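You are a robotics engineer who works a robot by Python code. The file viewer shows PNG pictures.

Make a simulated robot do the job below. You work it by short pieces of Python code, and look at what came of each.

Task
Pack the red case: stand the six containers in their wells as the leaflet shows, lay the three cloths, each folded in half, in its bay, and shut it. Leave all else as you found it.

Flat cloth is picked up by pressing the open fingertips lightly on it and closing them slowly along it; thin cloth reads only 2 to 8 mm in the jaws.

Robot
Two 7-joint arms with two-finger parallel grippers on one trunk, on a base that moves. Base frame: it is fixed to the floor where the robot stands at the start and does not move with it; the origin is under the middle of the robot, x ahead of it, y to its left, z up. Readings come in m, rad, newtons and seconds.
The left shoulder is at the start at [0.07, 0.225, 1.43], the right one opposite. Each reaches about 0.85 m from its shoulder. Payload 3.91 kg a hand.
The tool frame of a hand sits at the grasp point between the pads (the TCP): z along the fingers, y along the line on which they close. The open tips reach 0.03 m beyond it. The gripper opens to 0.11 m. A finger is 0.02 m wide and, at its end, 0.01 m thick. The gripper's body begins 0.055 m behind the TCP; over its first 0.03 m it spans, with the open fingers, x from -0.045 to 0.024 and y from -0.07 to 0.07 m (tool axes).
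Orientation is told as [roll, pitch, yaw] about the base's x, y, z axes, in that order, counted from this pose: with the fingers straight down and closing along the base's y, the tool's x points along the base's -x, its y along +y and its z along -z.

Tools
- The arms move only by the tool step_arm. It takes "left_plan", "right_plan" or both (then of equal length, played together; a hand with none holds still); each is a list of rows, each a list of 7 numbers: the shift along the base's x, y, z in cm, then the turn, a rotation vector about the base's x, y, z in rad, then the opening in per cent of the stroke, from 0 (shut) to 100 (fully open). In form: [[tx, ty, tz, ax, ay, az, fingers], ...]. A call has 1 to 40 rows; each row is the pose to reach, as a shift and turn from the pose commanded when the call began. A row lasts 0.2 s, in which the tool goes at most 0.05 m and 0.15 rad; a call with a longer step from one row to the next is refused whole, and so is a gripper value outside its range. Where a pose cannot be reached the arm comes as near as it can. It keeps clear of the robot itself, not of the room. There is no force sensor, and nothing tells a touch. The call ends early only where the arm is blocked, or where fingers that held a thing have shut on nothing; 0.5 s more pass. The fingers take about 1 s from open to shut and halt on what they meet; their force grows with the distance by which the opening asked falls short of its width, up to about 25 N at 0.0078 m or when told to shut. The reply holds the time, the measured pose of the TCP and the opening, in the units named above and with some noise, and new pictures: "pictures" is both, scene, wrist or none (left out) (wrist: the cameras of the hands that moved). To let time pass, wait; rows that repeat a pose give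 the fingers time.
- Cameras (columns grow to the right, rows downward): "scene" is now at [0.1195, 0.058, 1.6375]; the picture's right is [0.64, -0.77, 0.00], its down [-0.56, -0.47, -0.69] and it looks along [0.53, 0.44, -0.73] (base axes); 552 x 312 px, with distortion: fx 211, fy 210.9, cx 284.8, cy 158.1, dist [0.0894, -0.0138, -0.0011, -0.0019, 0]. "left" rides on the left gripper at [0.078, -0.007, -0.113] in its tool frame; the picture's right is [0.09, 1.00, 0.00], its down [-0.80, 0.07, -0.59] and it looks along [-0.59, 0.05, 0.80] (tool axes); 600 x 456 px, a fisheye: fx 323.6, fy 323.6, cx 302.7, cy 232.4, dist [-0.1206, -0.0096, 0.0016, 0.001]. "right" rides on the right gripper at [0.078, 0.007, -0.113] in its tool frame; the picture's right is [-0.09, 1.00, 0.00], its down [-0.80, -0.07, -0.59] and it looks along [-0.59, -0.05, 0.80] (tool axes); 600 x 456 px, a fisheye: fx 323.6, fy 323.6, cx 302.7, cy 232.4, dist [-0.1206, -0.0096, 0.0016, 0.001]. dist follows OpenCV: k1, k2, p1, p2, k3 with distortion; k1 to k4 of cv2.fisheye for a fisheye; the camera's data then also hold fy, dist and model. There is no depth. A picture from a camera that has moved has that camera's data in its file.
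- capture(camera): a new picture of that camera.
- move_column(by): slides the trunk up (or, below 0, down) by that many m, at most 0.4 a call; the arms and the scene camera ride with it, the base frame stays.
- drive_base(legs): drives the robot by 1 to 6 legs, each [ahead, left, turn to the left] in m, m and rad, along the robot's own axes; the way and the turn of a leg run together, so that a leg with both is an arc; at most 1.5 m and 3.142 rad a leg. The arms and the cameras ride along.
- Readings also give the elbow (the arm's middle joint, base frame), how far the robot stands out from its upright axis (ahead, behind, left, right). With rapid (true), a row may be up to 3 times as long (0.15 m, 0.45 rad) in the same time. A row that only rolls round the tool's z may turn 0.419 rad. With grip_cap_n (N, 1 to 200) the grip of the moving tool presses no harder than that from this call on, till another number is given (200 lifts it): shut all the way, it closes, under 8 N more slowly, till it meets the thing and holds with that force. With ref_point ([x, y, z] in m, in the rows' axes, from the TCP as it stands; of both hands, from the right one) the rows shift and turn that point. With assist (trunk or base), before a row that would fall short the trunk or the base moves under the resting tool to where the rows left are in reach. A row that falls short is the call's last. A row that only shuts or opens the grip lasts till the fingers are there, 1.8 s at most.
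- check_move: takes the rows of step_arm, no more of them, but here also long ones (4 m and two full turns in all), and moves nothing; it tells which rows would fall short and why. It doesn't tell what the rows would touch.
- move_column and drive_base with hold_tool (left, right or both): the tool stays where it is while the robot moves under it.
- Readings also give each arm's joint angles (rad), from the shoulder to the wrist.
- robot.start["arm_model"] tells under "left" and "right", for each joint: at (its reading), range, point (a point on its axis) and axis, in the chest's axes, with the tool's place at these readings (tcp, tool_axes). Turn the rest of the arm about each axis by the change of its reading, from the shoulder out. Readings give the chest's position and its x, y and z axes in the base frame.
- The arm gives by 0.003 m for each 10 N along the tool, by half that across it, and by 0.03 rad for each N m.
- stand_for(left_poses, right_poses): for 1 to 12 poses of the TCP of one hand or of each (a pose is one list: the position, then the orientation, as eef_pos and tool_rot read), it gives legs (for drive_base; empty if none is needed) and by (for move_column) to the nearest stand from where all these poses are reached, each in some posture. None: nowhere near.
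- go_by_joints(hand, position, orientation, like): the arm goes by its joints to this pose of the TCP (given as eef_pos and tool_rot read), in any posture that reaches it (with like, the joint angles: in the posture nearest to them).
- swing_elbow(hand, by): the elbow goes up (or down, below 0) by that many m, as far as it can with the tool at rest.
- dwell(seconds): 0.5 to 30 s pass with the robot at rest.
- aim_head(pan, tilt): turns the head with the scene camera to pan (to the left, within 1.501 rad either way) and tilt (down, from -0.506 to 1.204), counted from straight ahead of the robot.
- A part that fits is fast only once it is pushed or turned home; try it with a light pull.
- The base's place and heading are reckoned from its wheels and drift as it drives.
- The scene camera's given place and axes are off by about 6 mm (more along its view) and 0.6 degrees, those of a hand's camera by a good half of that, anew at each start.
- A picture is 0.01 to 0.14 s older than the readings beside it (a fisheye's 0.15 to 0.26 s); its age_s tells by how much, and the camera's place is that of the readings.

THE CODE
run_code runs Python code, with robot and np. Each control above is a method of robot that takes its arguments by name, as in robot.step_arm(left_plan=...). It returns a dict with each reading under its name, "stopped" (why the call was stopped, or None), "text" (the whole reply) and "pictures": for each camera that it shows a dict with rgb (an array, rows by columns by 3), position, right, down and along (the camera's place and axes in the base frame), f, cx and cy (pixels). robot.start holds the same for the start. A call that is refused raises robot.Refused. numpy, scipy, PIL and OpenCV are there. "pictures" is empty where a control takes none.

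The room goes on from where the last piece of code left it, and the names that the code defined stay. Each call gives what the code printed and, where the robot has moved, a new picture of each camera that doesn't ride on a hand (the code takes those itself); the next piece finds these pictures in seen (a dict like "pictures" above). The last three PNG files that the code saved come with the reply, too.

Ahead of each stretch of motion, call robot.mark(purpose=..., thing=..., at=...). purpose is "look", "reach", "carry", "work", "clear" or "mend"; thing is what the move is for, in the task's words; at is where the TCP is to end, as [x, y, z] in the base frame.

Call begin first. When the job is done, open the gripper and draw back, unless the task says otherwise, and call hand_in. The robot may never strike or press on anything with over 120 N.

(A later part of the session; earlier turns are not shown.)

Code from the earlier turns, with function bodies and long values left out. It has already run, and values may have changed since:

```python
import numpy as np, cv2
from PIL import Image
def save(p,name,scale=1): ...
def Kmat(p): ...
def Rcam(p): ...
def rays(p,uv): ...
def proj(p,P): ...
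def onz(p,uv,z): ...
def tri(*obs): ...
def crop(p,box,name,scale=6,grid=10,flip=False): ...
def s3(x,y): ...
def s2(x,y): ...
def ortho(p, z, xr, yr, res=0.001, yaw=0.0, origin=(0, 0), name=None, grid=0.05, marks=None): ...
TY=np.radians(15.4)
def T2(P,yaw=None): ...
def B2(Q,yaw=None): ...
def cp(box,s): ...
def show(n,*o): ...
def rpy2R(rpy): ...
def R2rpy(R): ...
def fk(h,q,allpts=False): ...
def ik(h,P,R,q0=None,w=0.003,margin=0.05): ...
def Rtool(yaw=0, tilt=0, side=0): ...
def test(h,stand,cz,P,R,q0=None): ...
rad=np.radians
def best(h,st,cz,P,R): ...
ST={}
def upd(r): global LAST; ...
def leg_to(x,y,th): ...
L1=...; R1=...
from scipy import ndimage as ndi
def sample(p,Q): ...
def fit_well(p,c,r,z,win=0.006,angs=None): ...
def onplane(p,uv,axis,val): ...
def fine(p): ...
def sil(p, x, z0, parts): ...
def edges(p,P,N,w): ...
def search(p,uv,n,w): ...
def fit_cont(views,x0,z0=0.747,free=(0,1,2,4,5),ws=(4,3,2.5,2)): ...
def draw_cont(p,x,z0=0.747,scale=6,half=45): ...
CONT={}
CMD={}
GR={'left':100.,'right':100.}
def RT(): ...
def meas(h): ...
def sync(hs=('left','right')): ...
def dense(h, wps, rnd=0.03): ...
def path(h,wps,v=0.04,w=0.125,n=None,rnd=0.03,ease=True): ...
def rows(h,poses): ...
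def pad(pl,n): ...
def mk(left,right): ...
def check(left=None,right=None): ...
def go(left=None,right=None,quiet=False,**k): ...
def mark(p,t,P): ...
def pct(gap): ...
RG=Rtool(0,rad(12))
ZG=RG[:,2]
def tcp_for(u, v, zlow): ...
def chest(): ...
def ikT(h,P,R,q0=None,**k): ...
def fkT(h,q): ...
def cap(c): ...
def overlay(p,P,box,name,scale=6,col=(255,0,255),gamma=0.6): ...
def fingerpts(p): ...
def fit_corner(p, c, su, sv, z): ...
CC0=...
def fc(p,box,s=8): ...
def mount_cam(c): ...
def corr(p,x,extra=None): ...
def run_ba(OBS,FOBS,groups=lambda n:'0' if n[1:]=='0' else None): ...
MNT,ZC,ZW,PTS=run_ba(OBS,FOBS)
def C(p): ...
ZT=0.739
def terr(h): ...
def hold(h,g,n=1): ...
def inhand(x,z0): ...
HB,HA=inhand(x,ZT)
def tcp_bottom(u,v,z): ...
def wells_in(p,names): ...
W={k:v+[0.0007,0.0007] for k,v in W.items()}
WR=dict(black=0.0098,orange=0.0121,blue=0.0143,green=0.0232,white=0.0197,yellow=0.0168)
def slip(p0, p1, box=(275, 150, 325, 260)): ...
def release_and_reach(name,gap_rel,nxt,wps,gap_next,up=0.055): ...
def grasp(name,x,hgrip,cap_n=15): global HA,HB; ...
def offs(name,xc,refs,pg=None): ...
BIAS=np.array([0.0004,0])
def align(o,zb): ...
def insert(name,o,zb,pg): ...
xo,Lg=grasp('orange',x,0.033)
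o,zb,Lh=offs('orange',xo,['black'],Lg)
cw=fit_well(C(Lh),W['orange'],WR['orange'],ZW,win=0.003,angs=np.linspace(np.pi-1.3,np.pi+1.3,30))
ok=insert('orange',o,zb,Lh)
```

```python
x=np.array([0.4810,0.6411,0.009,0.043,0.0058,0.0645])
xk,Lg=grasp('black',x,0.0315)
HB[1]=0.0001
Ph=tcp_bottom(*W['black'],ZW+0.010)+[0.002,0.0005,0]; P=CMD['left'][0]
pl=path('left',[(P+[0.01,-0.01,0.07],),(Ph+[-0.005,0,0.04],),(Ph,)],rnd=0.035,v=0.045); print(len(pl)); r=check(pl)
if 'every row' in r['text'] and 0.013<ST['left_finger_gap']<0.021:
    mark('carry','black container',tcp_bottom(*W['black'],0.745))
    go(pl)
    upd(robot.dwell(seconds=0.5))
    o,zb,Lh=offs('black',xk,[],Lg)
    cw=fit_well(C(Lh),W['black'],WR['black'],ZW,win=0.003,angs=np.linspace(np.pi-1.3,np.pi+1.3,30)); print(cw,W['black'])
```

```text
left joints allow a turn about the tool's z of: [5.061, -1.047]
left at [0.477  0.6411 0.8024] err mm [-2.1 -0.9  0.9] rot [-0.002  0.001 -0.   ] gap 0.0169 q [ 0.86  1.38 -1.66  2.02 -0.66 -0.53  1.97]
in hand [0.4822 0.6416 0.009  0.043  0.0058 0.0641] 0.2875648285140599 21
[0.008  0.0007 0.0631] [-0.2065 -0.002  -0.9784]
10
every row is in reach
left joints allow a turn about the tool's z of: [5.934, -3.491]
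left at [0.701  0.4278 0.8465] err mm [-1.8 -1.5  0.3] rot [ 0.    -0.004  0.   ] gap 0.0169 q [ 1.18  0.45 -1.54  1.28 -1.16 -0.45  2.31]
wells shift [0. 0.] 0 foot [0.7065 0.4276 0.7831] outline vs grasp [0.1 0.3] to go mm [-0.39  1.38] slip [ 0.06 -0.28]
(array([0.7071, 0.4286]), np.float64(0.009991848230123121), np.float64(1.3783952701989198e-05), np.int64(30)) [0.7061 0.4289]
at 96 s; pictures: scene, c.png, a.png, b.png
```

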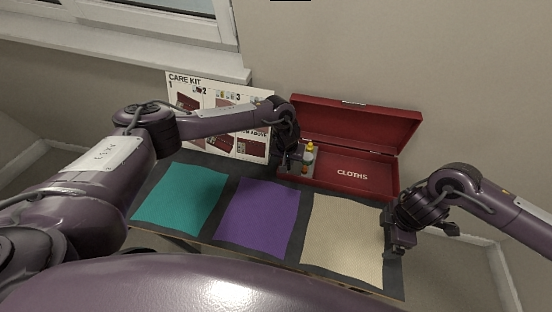

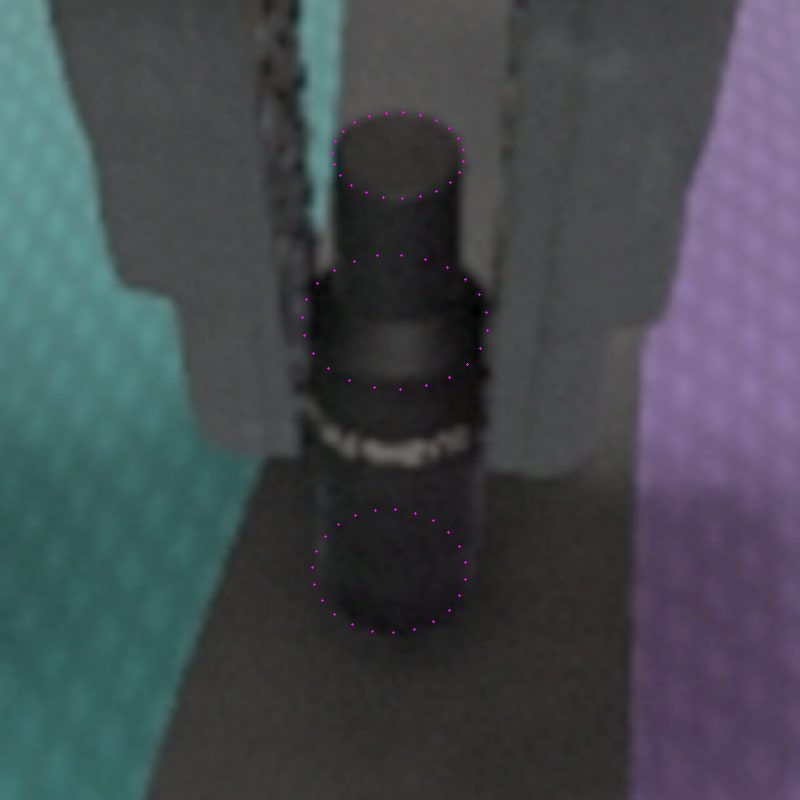

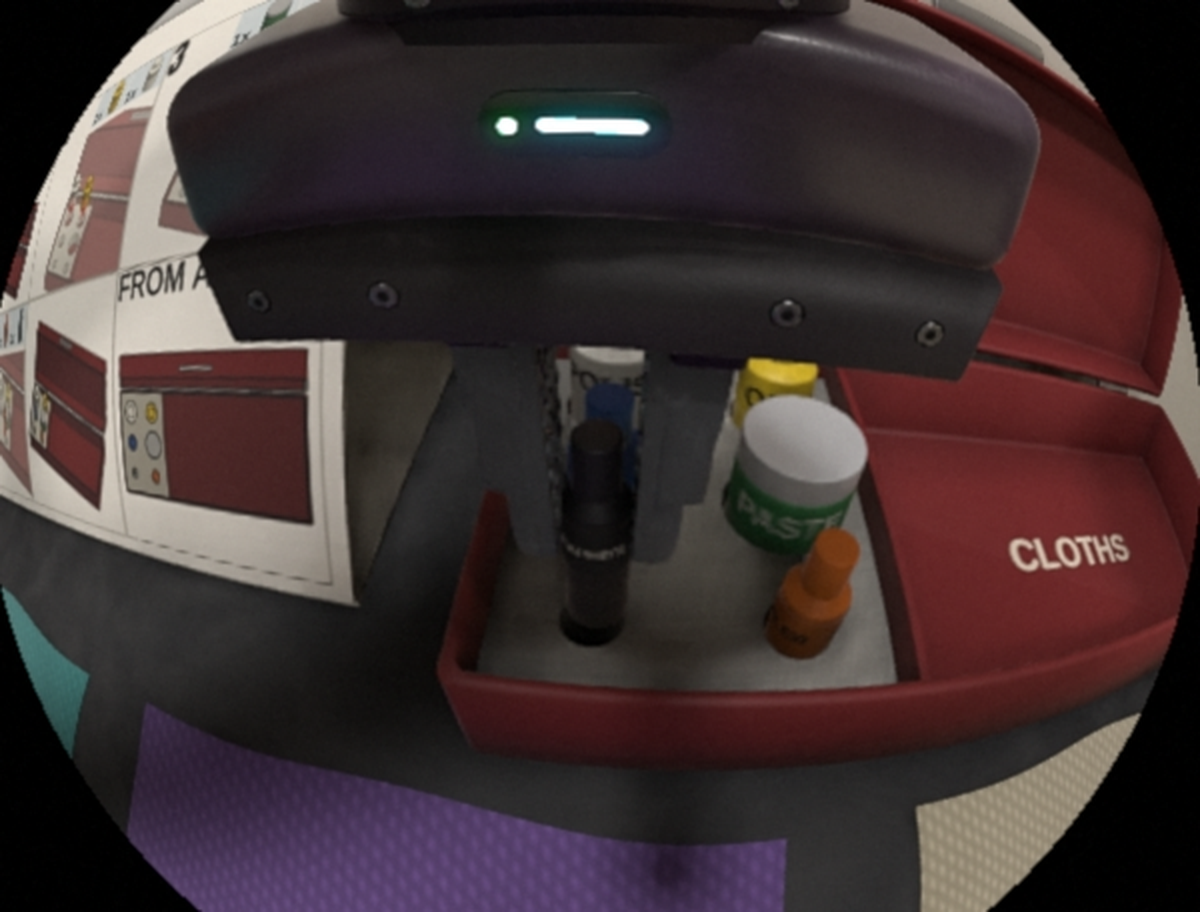

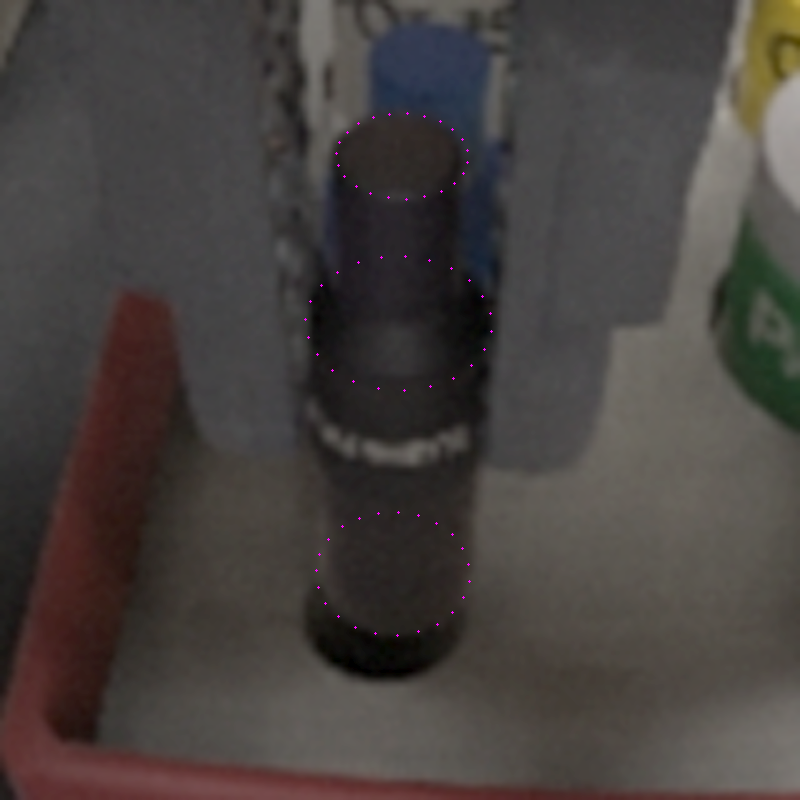

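```python
Wk=np.array([0.7067,0.4287])
align(Wk-[0.7065,0.4277],zb)
P,R=meas('left'); Bt=P+R@HB; o=Wk-Bt[:2]; print(Bt,o)
if np.linalg.norm(o+BIAS)<0.0018: insert('black',o,Bt[2],Lh)
```

```text
left joints allow a turn about the tool's z of: [5.76, -3.491]
left at [0.7012 0.4296 0.8395] err mm [-2.2 -0.7  0.6] rot [ 0.    -0.004  0.   ] gap 0.0169 q [ 1.17  0.45 -1.54  1.27 -1.15 -0.45  2.3 ]
[0.7067 0.4297 0.7761] [-0.    -0.001]
left joints allow a turn about the tool's z of: [5.76, -3.316]
left at [0.7012 0.4289 0.8289] err mm [-2.6 -0.4  0. ] rot [-0.    -0.002 -0.002] gap 0.0169 q [ 1.15  0.44 -1.55  1.24 -1.12 -0.45  2.28]
entered: foot [0.7066 0.429  0.7655] [0.7061 0.4289] slip [-0.08 -0.04]
left joints allow a turn about the tool's z of: [5.76, -3.316]
left at [0.7013 0.4292 0.8084] err mm [-2.4 -0.2  0.3] rot [ 0.    -0.002  0.   ] gap 0.0169 q [ 1.14  0.41 -1.6   1.2  -1.06 -0.43  2.26]
down: foot [0.7068 0.4293 0.745 ] [0.7061 0.4289] slip [0.22 0.22]
at 100 s; pictures: scene, a.png
```

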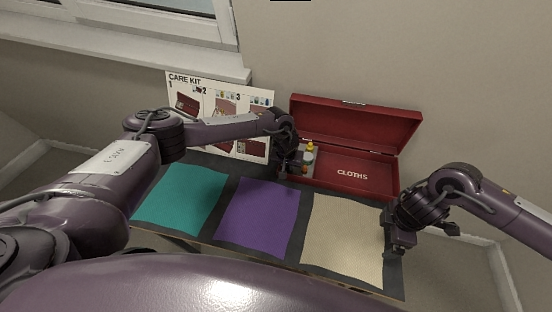

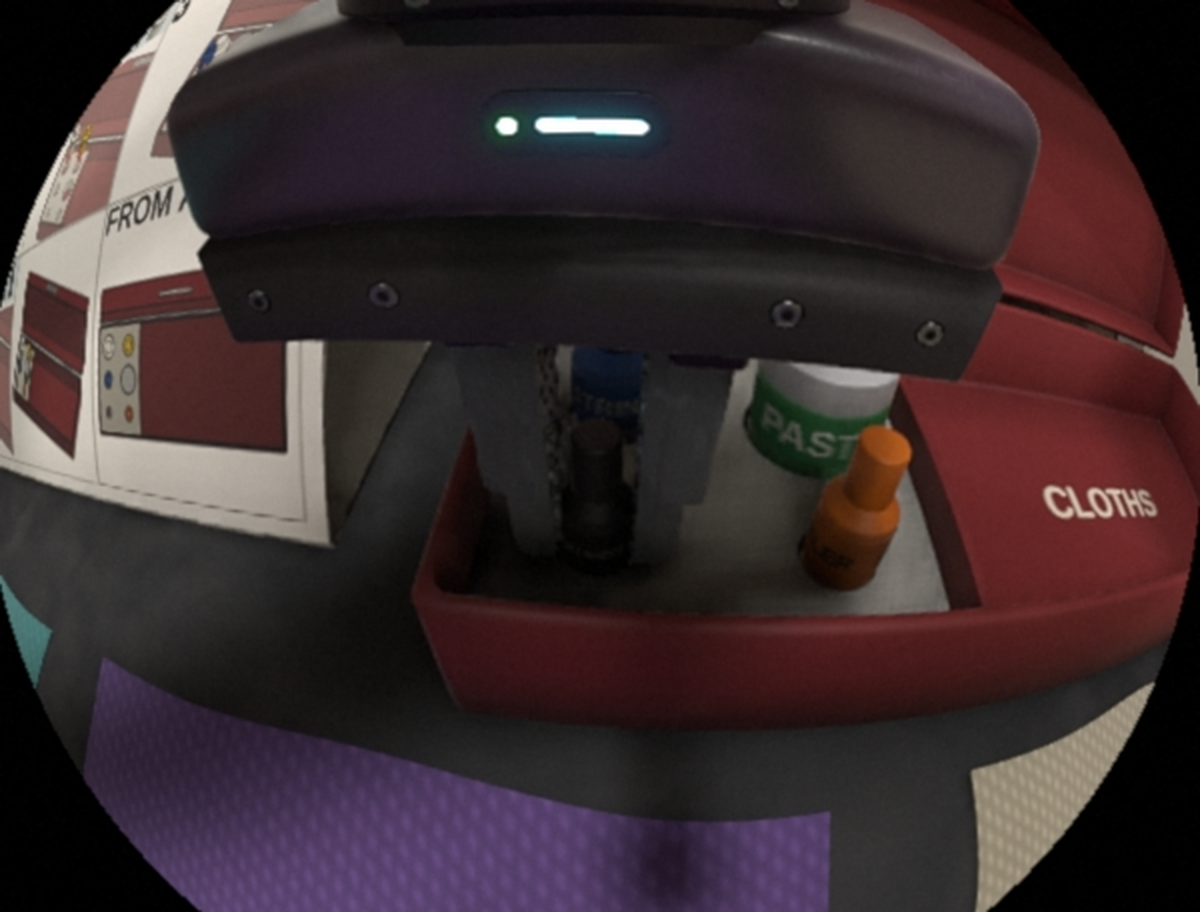

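```python
Rn=cap('right')
ortho(C(Rn),0.740,(0.36,0.68),(0.02,0.22),0.0003,TY,name='a.png',grid=0.02)
us=np.arange(0.392,0.634,0.002); vs=np.arange(0.045,0.08,0.0001)
Q=np.stack([*np.meshgrid(us,vs,indexing='ij'),np.full((len(us),len(vs)),0.740)],-1)
g=ndi.gaussian_filter1d(sample(C(Rn),Q).sum(-1),6,axis=1,order=1,mode='nearest'); ev=vs[g.argmax(1)]
print(np.round(ev*1000,1))
ortho(C(R1),0.790,(0.62,0.92),(-0.02,0.50),0.0005,TY,name='b.png',grid=0.02)
Sn=cap('scene'); crop(Sn,(265,85,435,210),'c.png',7)
```

```text
[67.6 67.6 67.6 67.6 67.7 67.7 67.6 67.7 67.5 67.7 67.7 67.7 67.5 67.4 67.3 67.3 67.3 67.3 67.1 67.1 67.1 66.9 66.6 66.5 66.3 66.2 66.  65.8 65.6 65.4 65.3
 64.9 64.6 64.4 64.2 63.8 63.4 63.1 62.9 62.7 62.6 62.1 61.9 61.6 61.2 60.8 60.6 60.4 60.2 60.  59.5 59.3 59.  58.8 58.4 58.2 57.9 57.8 57.6 57.4 57.2 57.
 56.9 56.8 56.6 56.6 56.6 56.6 56.5 56.3 56.3 56.3 56.4 56.4 56.4 56.4 56.3 56.5 56.6 56.6 56.6 56.7 57.  56.9 57.  57.3 57.4 57.5 57.7 57.8 57.8 58.2 58.2
 58.2 58.4 58.6 58.7 58.7 59.  59.  59.1 59.4 59.4 59.4 59.4 59.8 59.9 59.7 59.8 60.1 60.1 60.  60.  59.9 60.2 60.2 60.1 60.  59.9 59.8 60.1]
at 100 s; pictures: a.png, b.png, c.png
```

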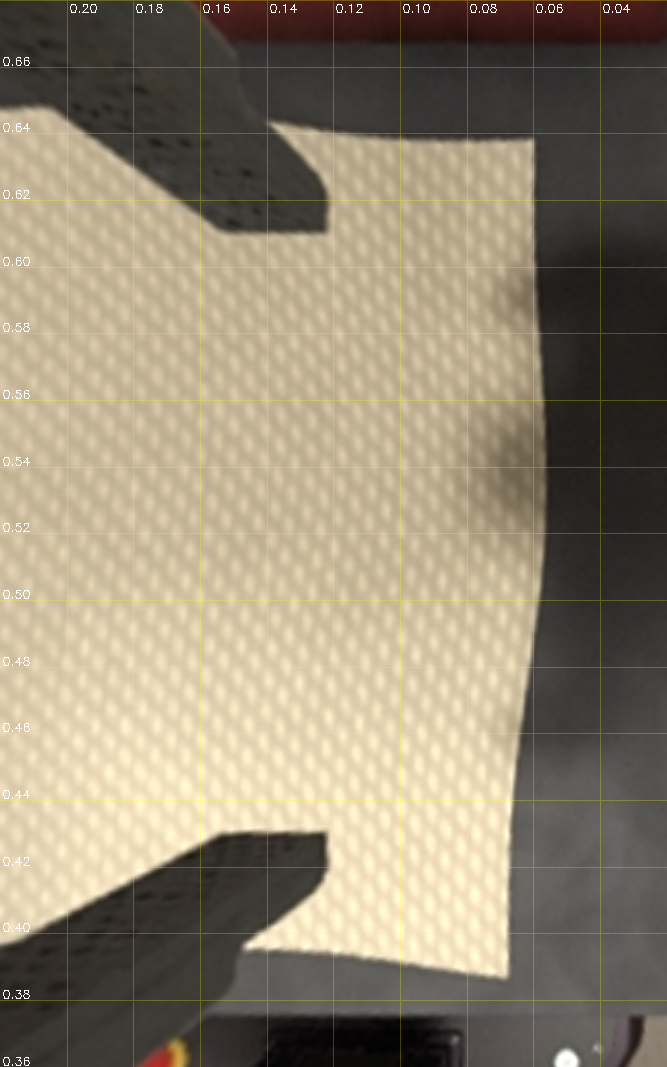

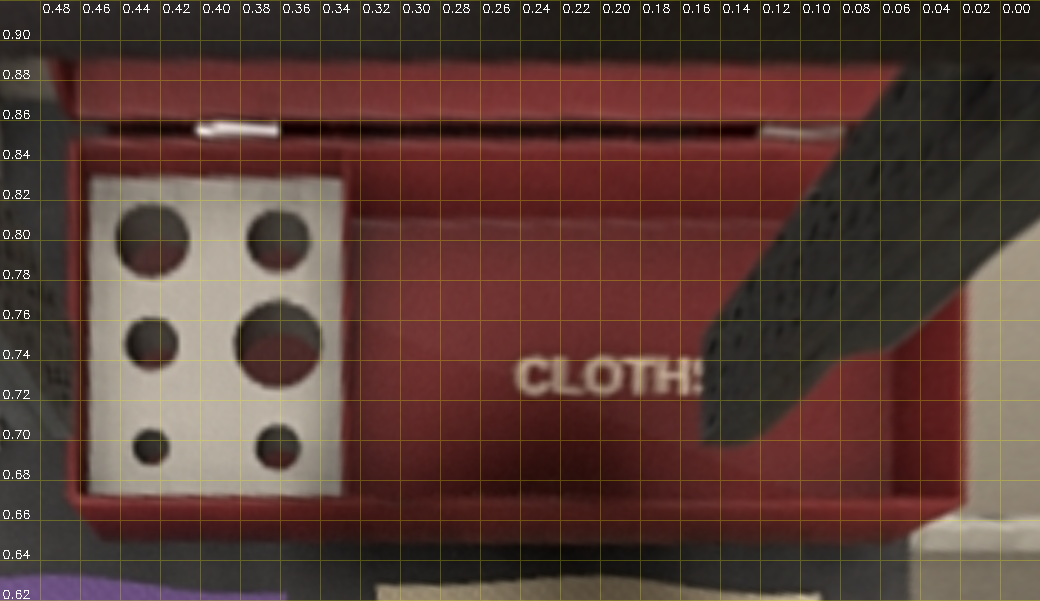

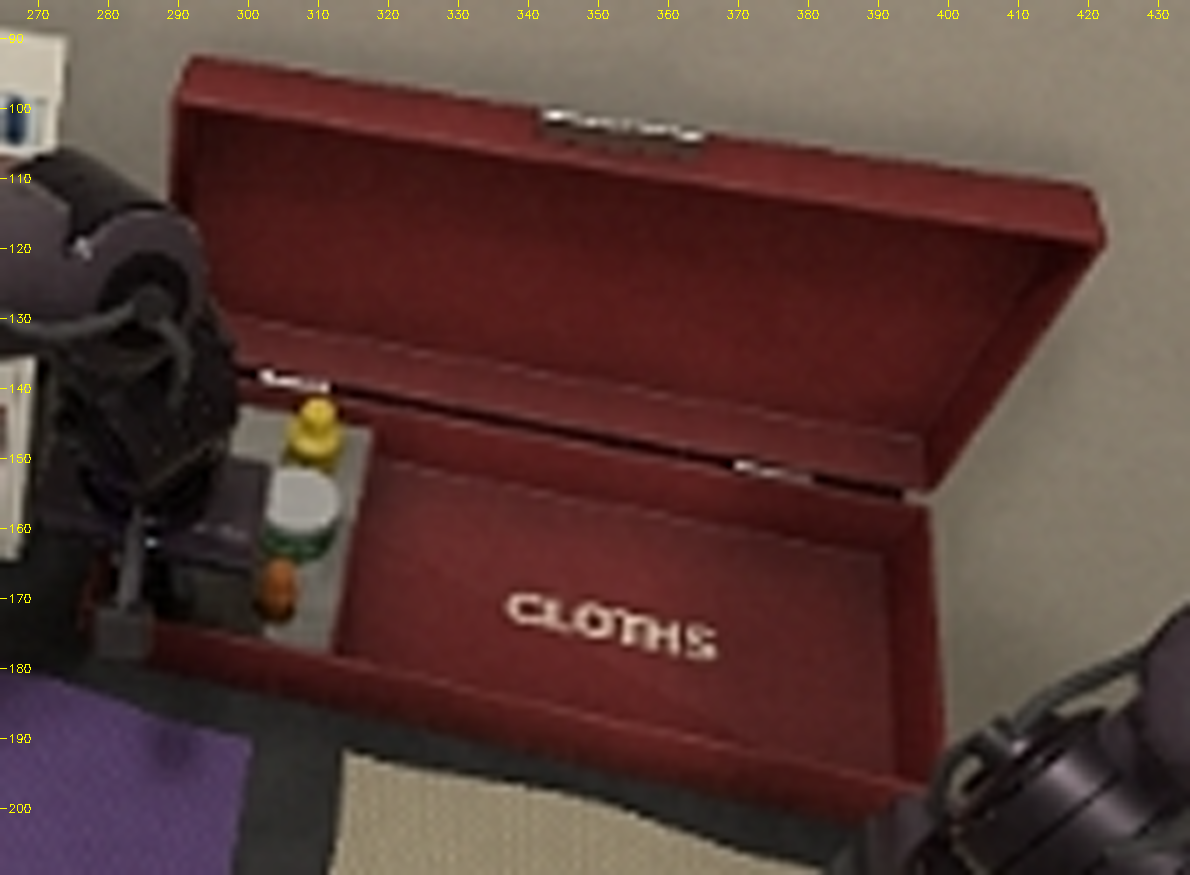

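```python
sc=cp((265,85),7); Sc=C(Sn)
print('lid front L',onplane(Sc,[sc(176,100)],1,0.466),'back L',onplane(Sc,[sc(193,57)],1,0.466))
print('lid front R',onplane(Sc,[sc(1105,243)],1,0.016),'back R',onplane(Sc,[sc(1093,187)],1,0.016))
print('hinge',T2(onz(Sc,[sc(295,381),sc(772,470)],0.791)))
show('lid front L',(Sc,sc(176,100)),(C(L1),(599-1030/2,455-205/2)))
show('lid front R',(Sc,sc(1105,243)),(C(L1),(599-1188/2,455-292/2)))
RL=Rtool(rad(-91.2)); RR=Rtool(rad(88.8))
PL=np.array([0.518,0.283,0.770]); PR=np.array([0.5135,0.090,0.770])
P=CMD['left'][0]
pl=path('left',[(P+[0,0,0.06],),((0.63,0.37,0.875),Rtool(rad(-35),rad(6))),(PL+[0,0,0.03],RL),(PL,RL)],rnd=0.05); print(len(pl)); check(pl)
```

```text
lid front L [[0.8911 0.466  0.959 ]] back L [[0.9334 0.466  0.9546]]
lid front R [[0.8701 0.016  0.9738]] back R [[0.9114 0.016  0.9713]]
hinge [[0.8566 0.3799 0.791 ]
 [0.8544 0.1006 0.791 ]]
lid front L [0.8484 0.4571 0.9967] [0.0015, 0.0015]
lid front R [0.874  0.0215 0.986 ] [0.0124, 0.0124]
17
every row is in reach
at 100 s; pictures: scene
```

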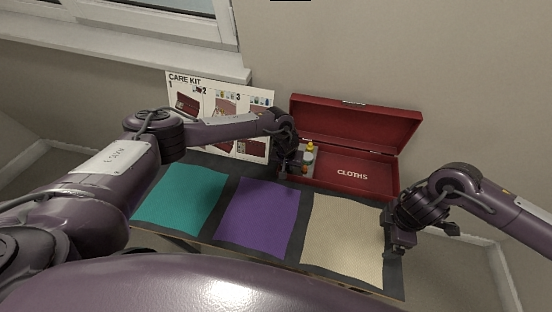

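```python
P=CMD['left'][0]
mark('clear','black container',P+[0,0,0.05])
g=pct(0.024); GR['left']=g
go([(P,RG,g)]+path('left',[(P+[0,0,0.045],RG,g)],v=0.025,ease=False),quiet=True)
GP=pct(0.040)
mark('reach','beige cloth',PL)
pl=path('left',[((0.65,0.39,0.875),Rtool(rad(-25),rad(9)),GP),((0.535,0.295,0.84),Rtool(rad(-80),rad(1)),GP),(PL+[0.002,0,0.012],RL,GP)],rnd=0.05)
pr=path('right',[(PR+[0,0,0.012],RR,GP)],n=len(pl))
go(pl,pr,grip_cap_n=200)
Lc=cap('left'); Rc=cap('right'); save(Lc,'a.png',2); save(Rc,'b.png',2)
```

```text
left joints allow a turn about the tool's z of: [5.934, -3.665]
left joints allow a turn about the tool's z of: [4.712, -2.094]
right joints allow a turn about the tool's z of: [2.443, -4.014]
left at [0.5176 0.2822 0.7824] err mm [-2.4 -0.8  0.4] rot [ 0.003 -0.     0.002] gap 0.0389 q [ 1.18  0.08 -1.9   1.39 -1.15 -0.32  1.3 ]
right at [0.5131 0.0903 0.7812] err mm [-0.4  0.3 -0.8] rot [0.002 0.002 0.003] gap 0.0392 q [ 0.84  0.91 -1.46  1.75 -1.15 -0.5   0.71]
at 106 s; pictures: scene, a.png, b.png
```

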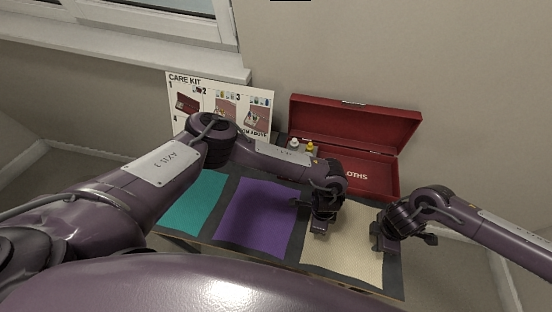

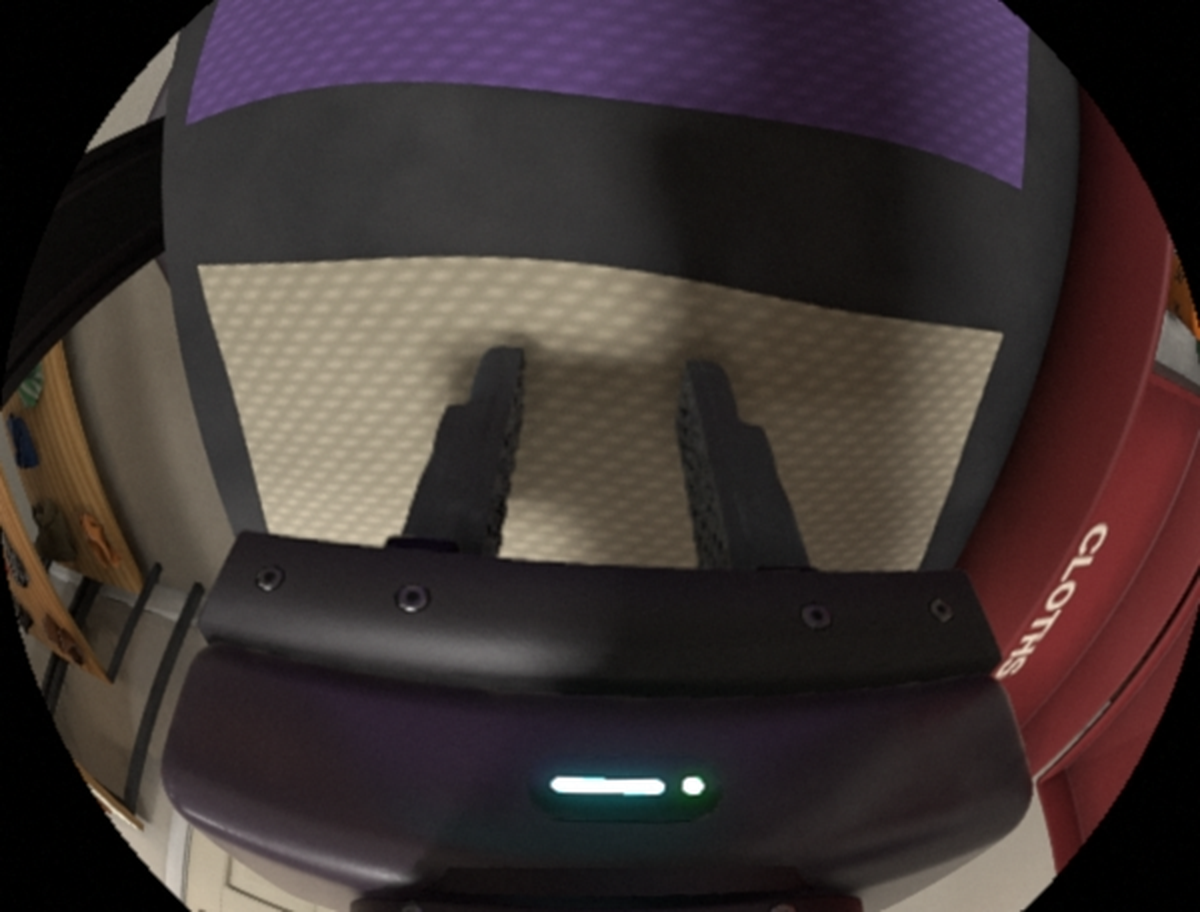

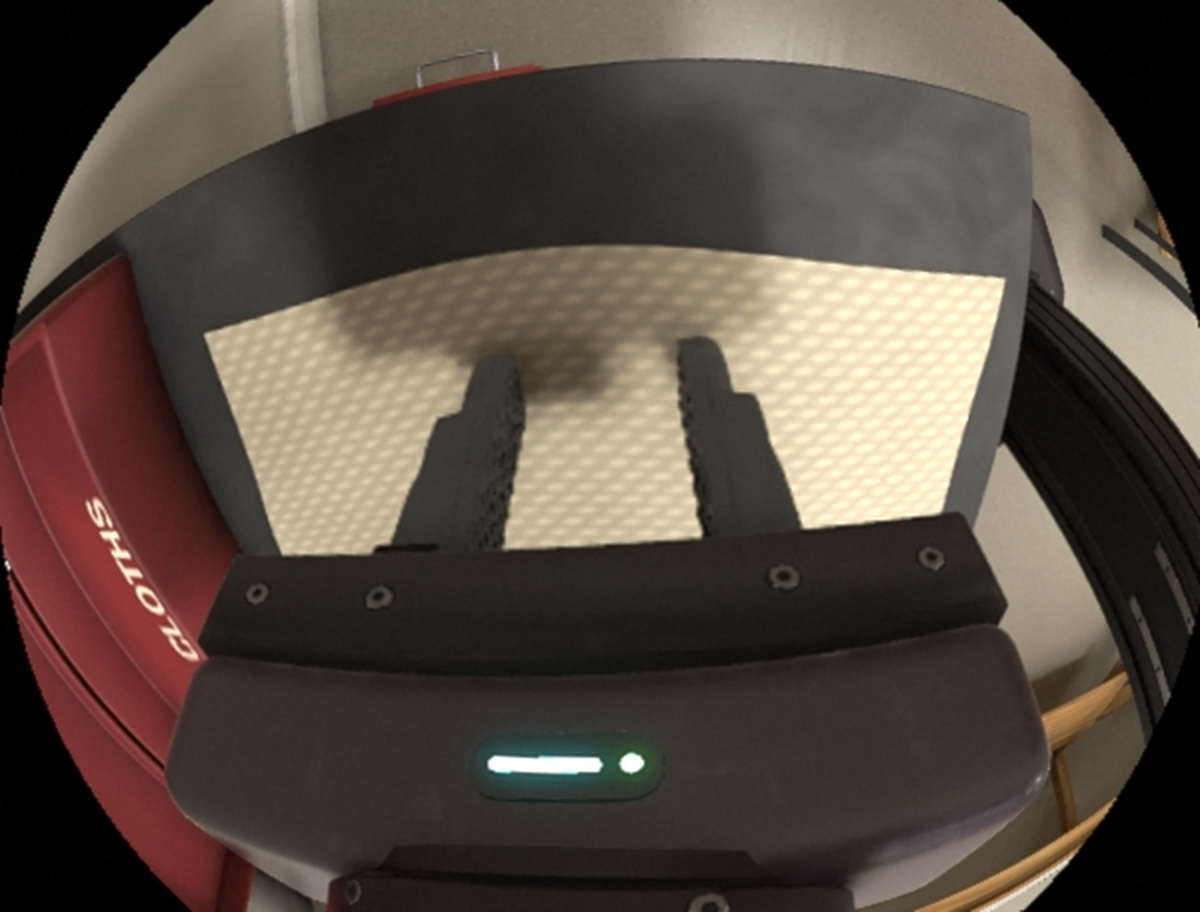

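```python
for p,ks in ((Lc,('bFL','bNL')),(Rc,('bFR','bNR'))):
    cs=[fit_corner(C(p),PTS[k],*CC0[k][2:],0.740)[0] for k in ks]; d=np.linalg.norm(cs[0]-cs[1]); d0=np.linalg.norm(PTS[ks[0]]-PTS[ks[1]])
    h=C(p)['position'][2]-0.740
    print(cs,d,d0,'mid',np.mean(cs,0),'z est',C(p)['position'][2]-h*d0/d)
eL,eR=terr('left'),terr('right')
mark('work','beige cloth',PL)
go(path('left',[(PL+[0,0,-0.002]-eL,)],n=4),path('right',[(PR+[0,0,-0.002]-eR,)],n=4))
print('change',(terr('left')-eL)*1000,(terr('right')-eR)*1000)
```

```text
[array([0.6442, 0.3094]), array([0.3924, 0.3171])] 0.25194889944134924 0.25215680488921033 mid [0.5183 0.3133] z est 0.7398720204094386
[array([0.6374, 0.0602]), array([0.3865, 0.0677])] 0.2509680977255178 0.25187975512499167 mid [0.5119 0.0639] z est 0.7394372155214293
left joints allow a turn about the tool's z of: [4.712, -4.538]
right joints allow a turn about the tool's z of: [2.443, -4.014]
left at [0.5176 0.283  0.7712] err mm [-2.7 -0.8  3.6] rot [ 0.003 -0.002  0.002] gap 0.0389 q [ 1.16  0.07 -1.91  1.35 -1.12 -0.32  1.27]
right at [0.5137 0.0909 0.7711] err mm [-0.2  1.1  2.3] rot [ 0.002 -0.     0.003] gap 0.0392 q [ 0.83  0.89 -1.46  1.71 -1.12 -0.51  0.68]
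change [-0.3623 -0.0009  3.2   ] [0.1699 0.8539 3.1   ]
at 107 s; pictures: scene
```

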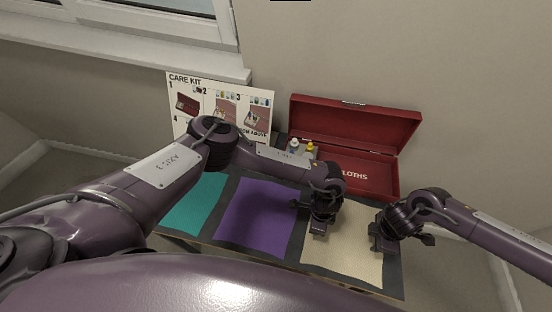

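```python
def pinch(dz=0.001):
    pl={}
    for h in ('left','right'):
        P,R=CMD[h]; P=P+[0,0,dz]
        pl[h]=[(P,R,pct(g)) for g in (0.035,0.030,0.025,0.020,0.015,0.010,0.0)]
    r=go(pl['left'],pl['right']); return r
pinch()
upd(robot.dwell(seconds=0.5)); print(ST['left_finger_gap'],ST['right_finger_gap'])
Lc=cap('left'); Rc=cap('right'); save(Lc,'a.png',2); save(Rc,'b.png',2)
crop(cap('scene'),(280,170,440,300),'c.png',6,grid=0)
```

```text
left joints allow a turn about the tool's z of: [4.712, -4.538]
right joints allow a turn about the tool's z of: [2.443, -4.014]
left at [0.5182 0.2826 0.7712] err mm [-2.2 -1.2  2.6] rot [ 0.003 -0.002  0.002] gap 0.0 q [ 1.16  0.07 -1.91  1.35 -1.13 -0.32  1.27]
right at [0.514  0.0914 0.7711] err mm [0.1 1.7 1.3] rot [ 0.002 -0.002  0.003] gap 0.0076 q [ 0.83  0.89 -1.46  1.71 -1.12 -0.51  0.68]
0.0 0.0076
at 110 s; pictures: scene, a.png, b.png, c.png
```

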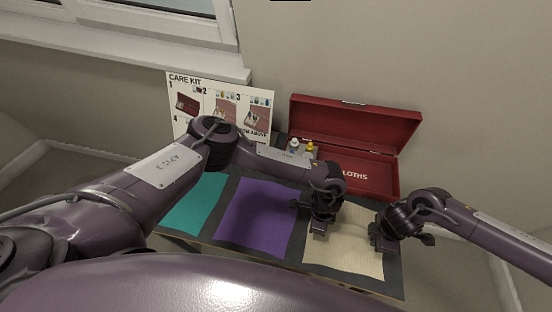

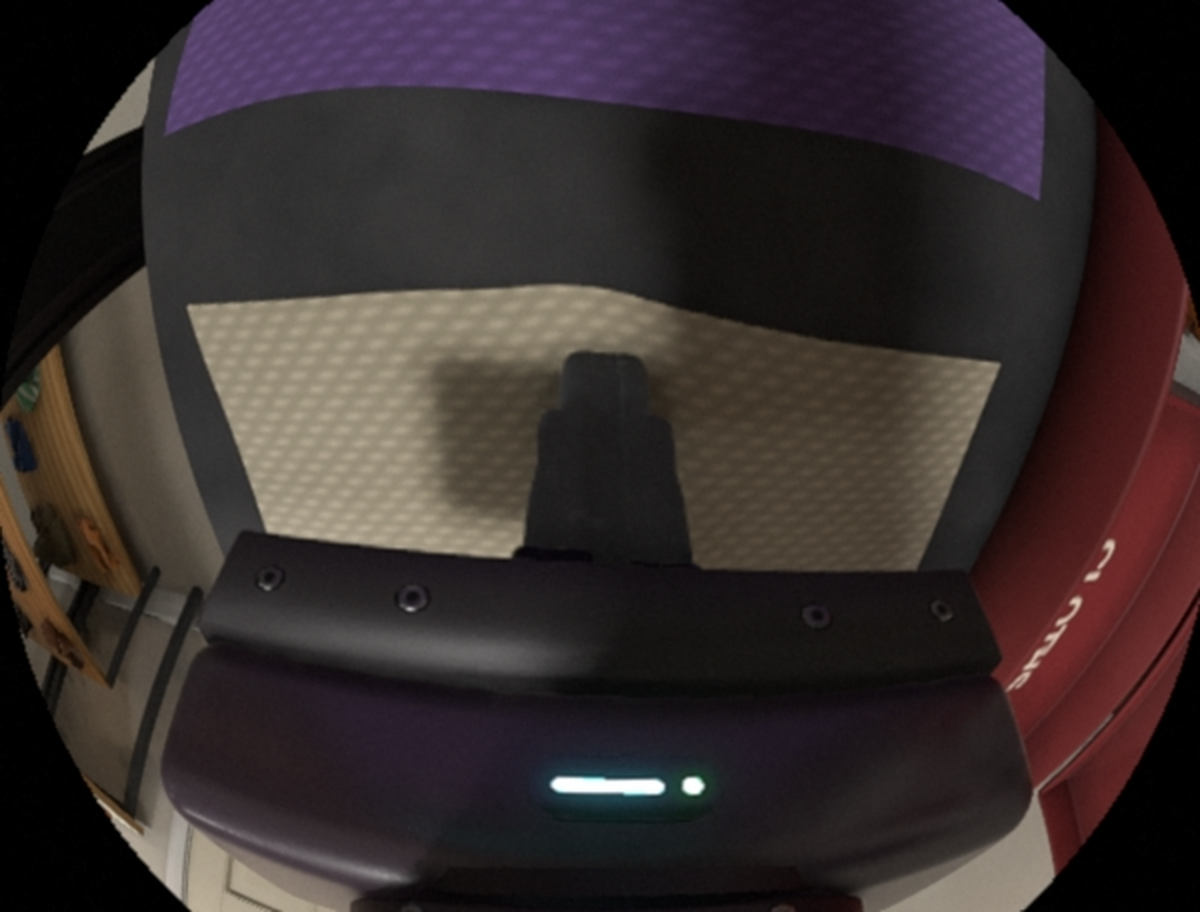

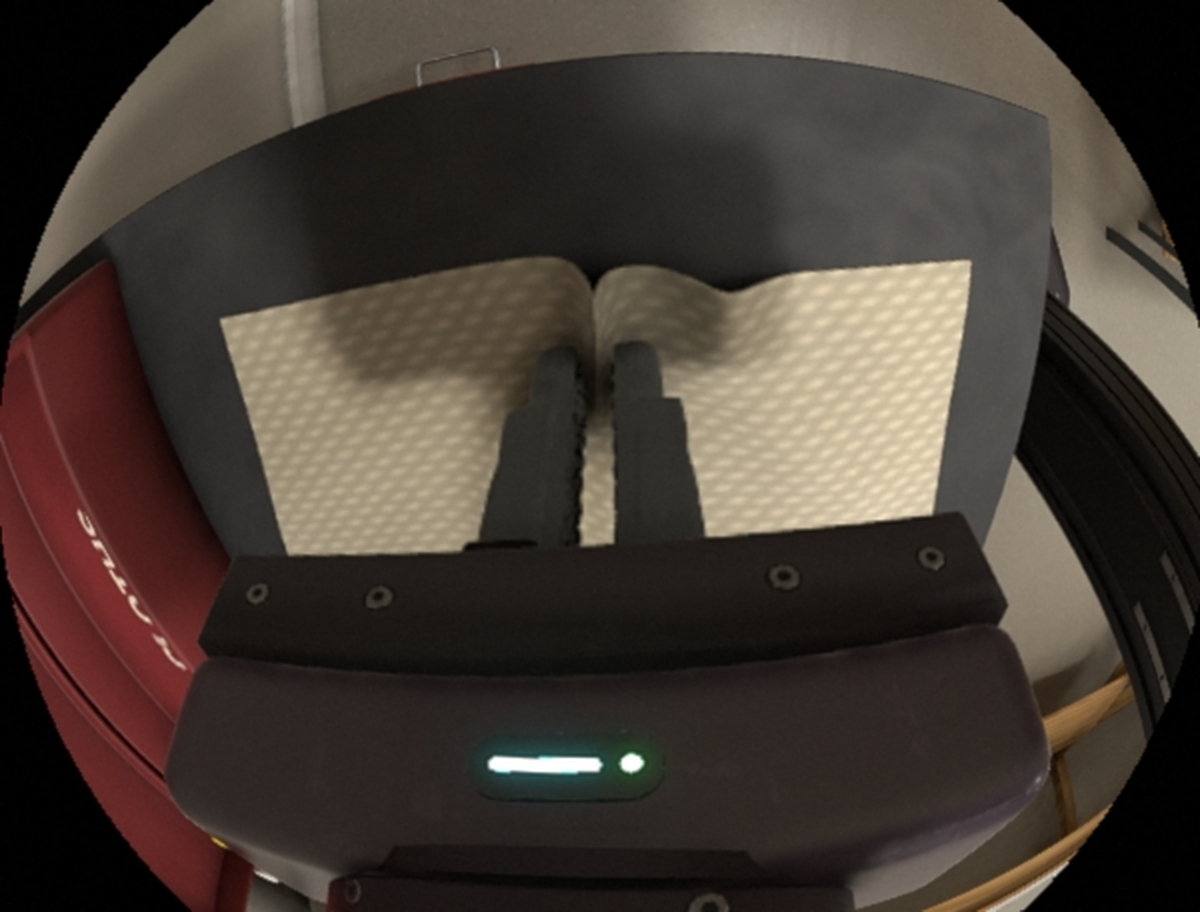

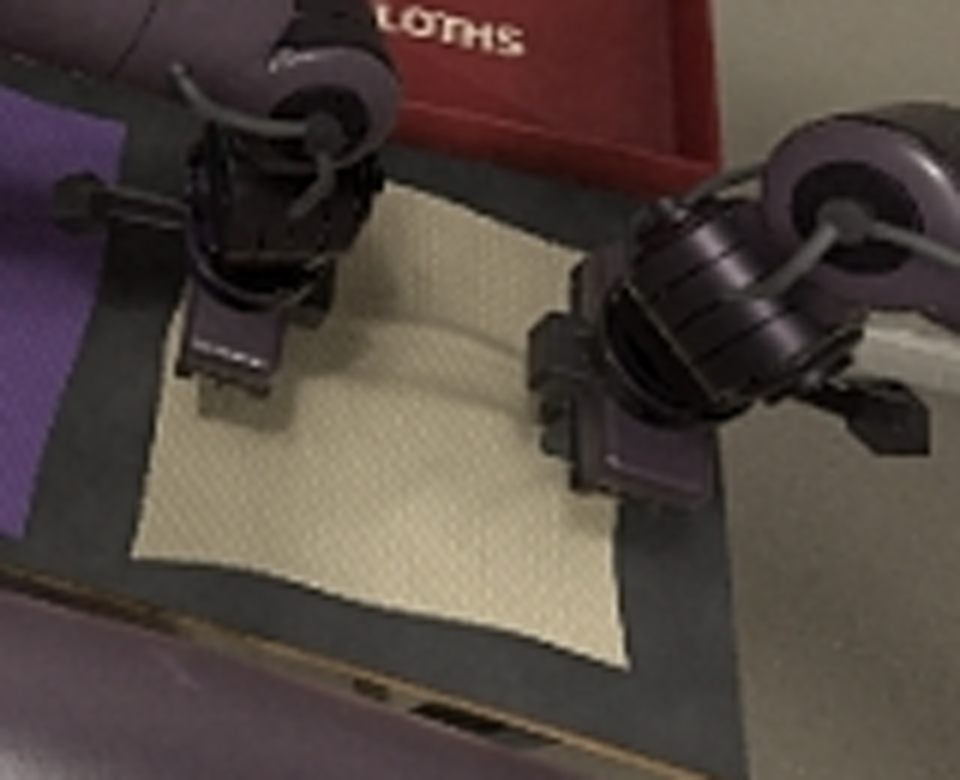

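```python
A=ortho(C(Lc),0.740,(0.36,0.68),(0.20,0.38),0.0003,TY,name='a.png',grid=0.02)
B=ortho(C(Rc),0.740,(0.36,0.68),(0.02,0.20),0.0003,TY,name='b.png',grid=0.02)
Image.fromarray(np.hstack([np.array(Image.open('a.png')),np.array(Image.open('b.png'))])).save('a.png')
ortho(C(cap('scene')),0.740,(0.36,0.68),(0.02,0.38),0.0004,TY,name='b.png',grid=0.02)
```

```text
at 110 s; pictures: a.png, b.png
```

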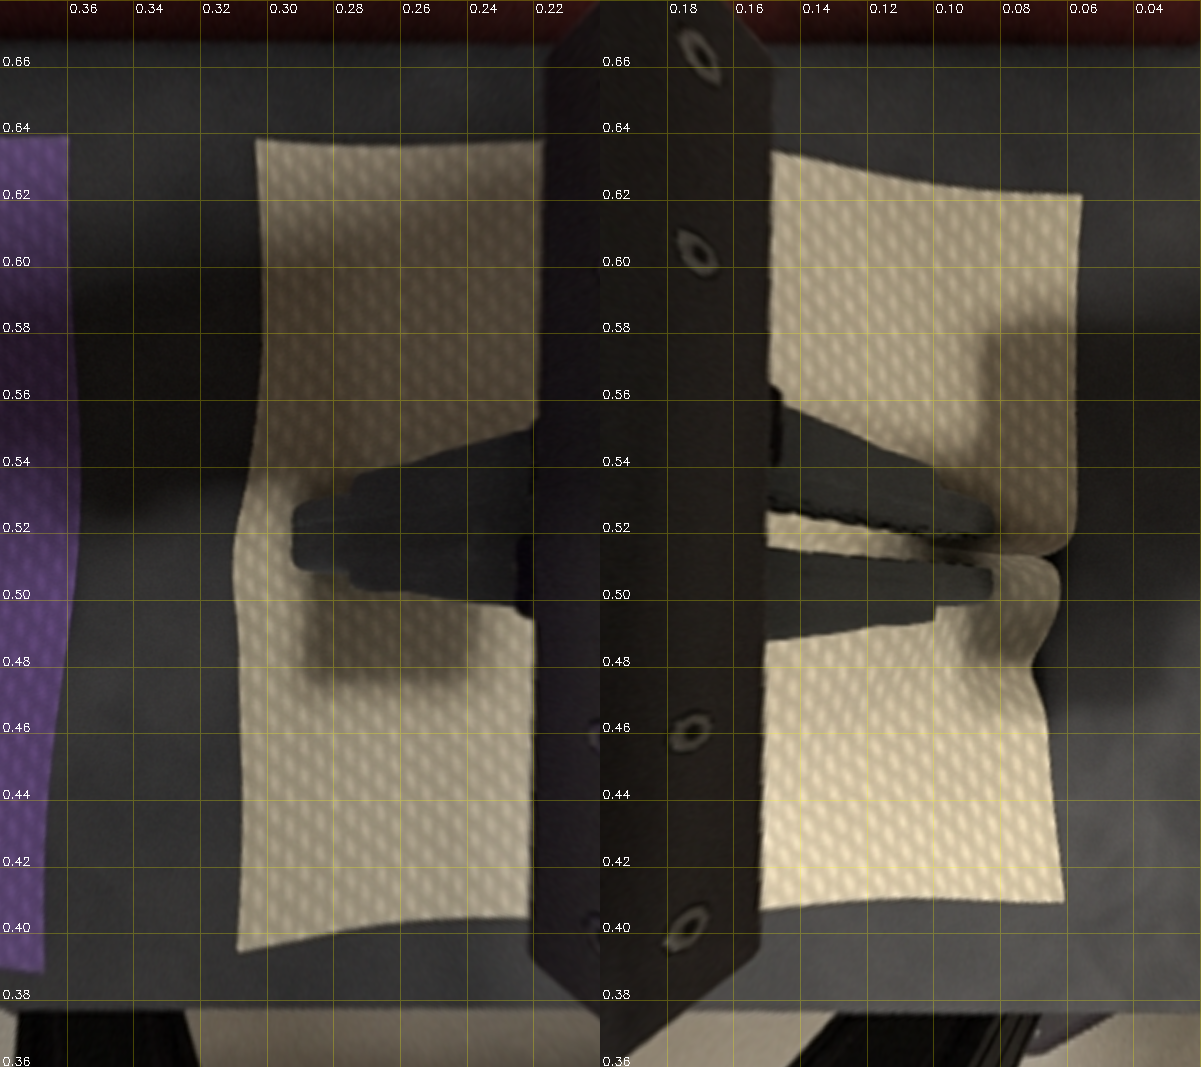

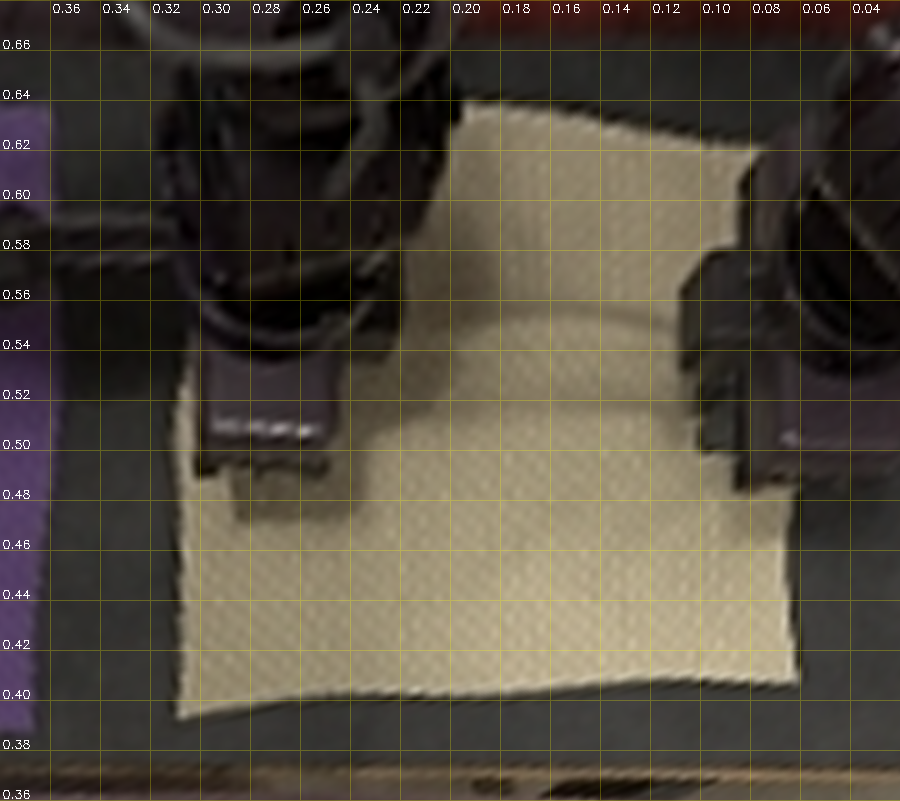

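```python
mark('mend','beige cloth',(0.5165,0.278,0.771))
P,R=CMD['left']
Pn=np.array([0.5165,0.278,0.7712])-np.array([-0.0024,-0.0008,0.0004])
pl=[(P+[0,0,0.007],R,0),(Pn+[0,0,0.012],R,pct(0.02)),(Pn+[0,0,0.012],R,pct(0.056))]
go(pl)
Lc=cap('left'); save(Lc,'a.png',2)
go(path('left',[(Pn+[0,0,-0.0018],)],n=4))
Lc=cap('left'); save(Lc,'b.png',2)
```

```text
left joints allow a turn about the tool's z of: [4.712, -2.094]
left at [0.5168 0.2781 0.7839] err mm [-2.1 -0.7  1.1] rot [-0.003 -0.002  0.002] gap 0.0562 q [ 1.18  0.07 -1.89  1.39 -1.15 -0.33  1.3 ]
left joints allow a turn about the tool's z of: [4.712, -4.538]
left at [0.5164 0.2784 0.7713] err mm [-2.5 -0.4  2.3] rot [-0.  0. -0.] gap 0.0562 q [ 1.16  0.06 -1.9   1.35 -1.13 -0.33  1.27]
at 112 s; pictures: scene, a.png, b.png
```

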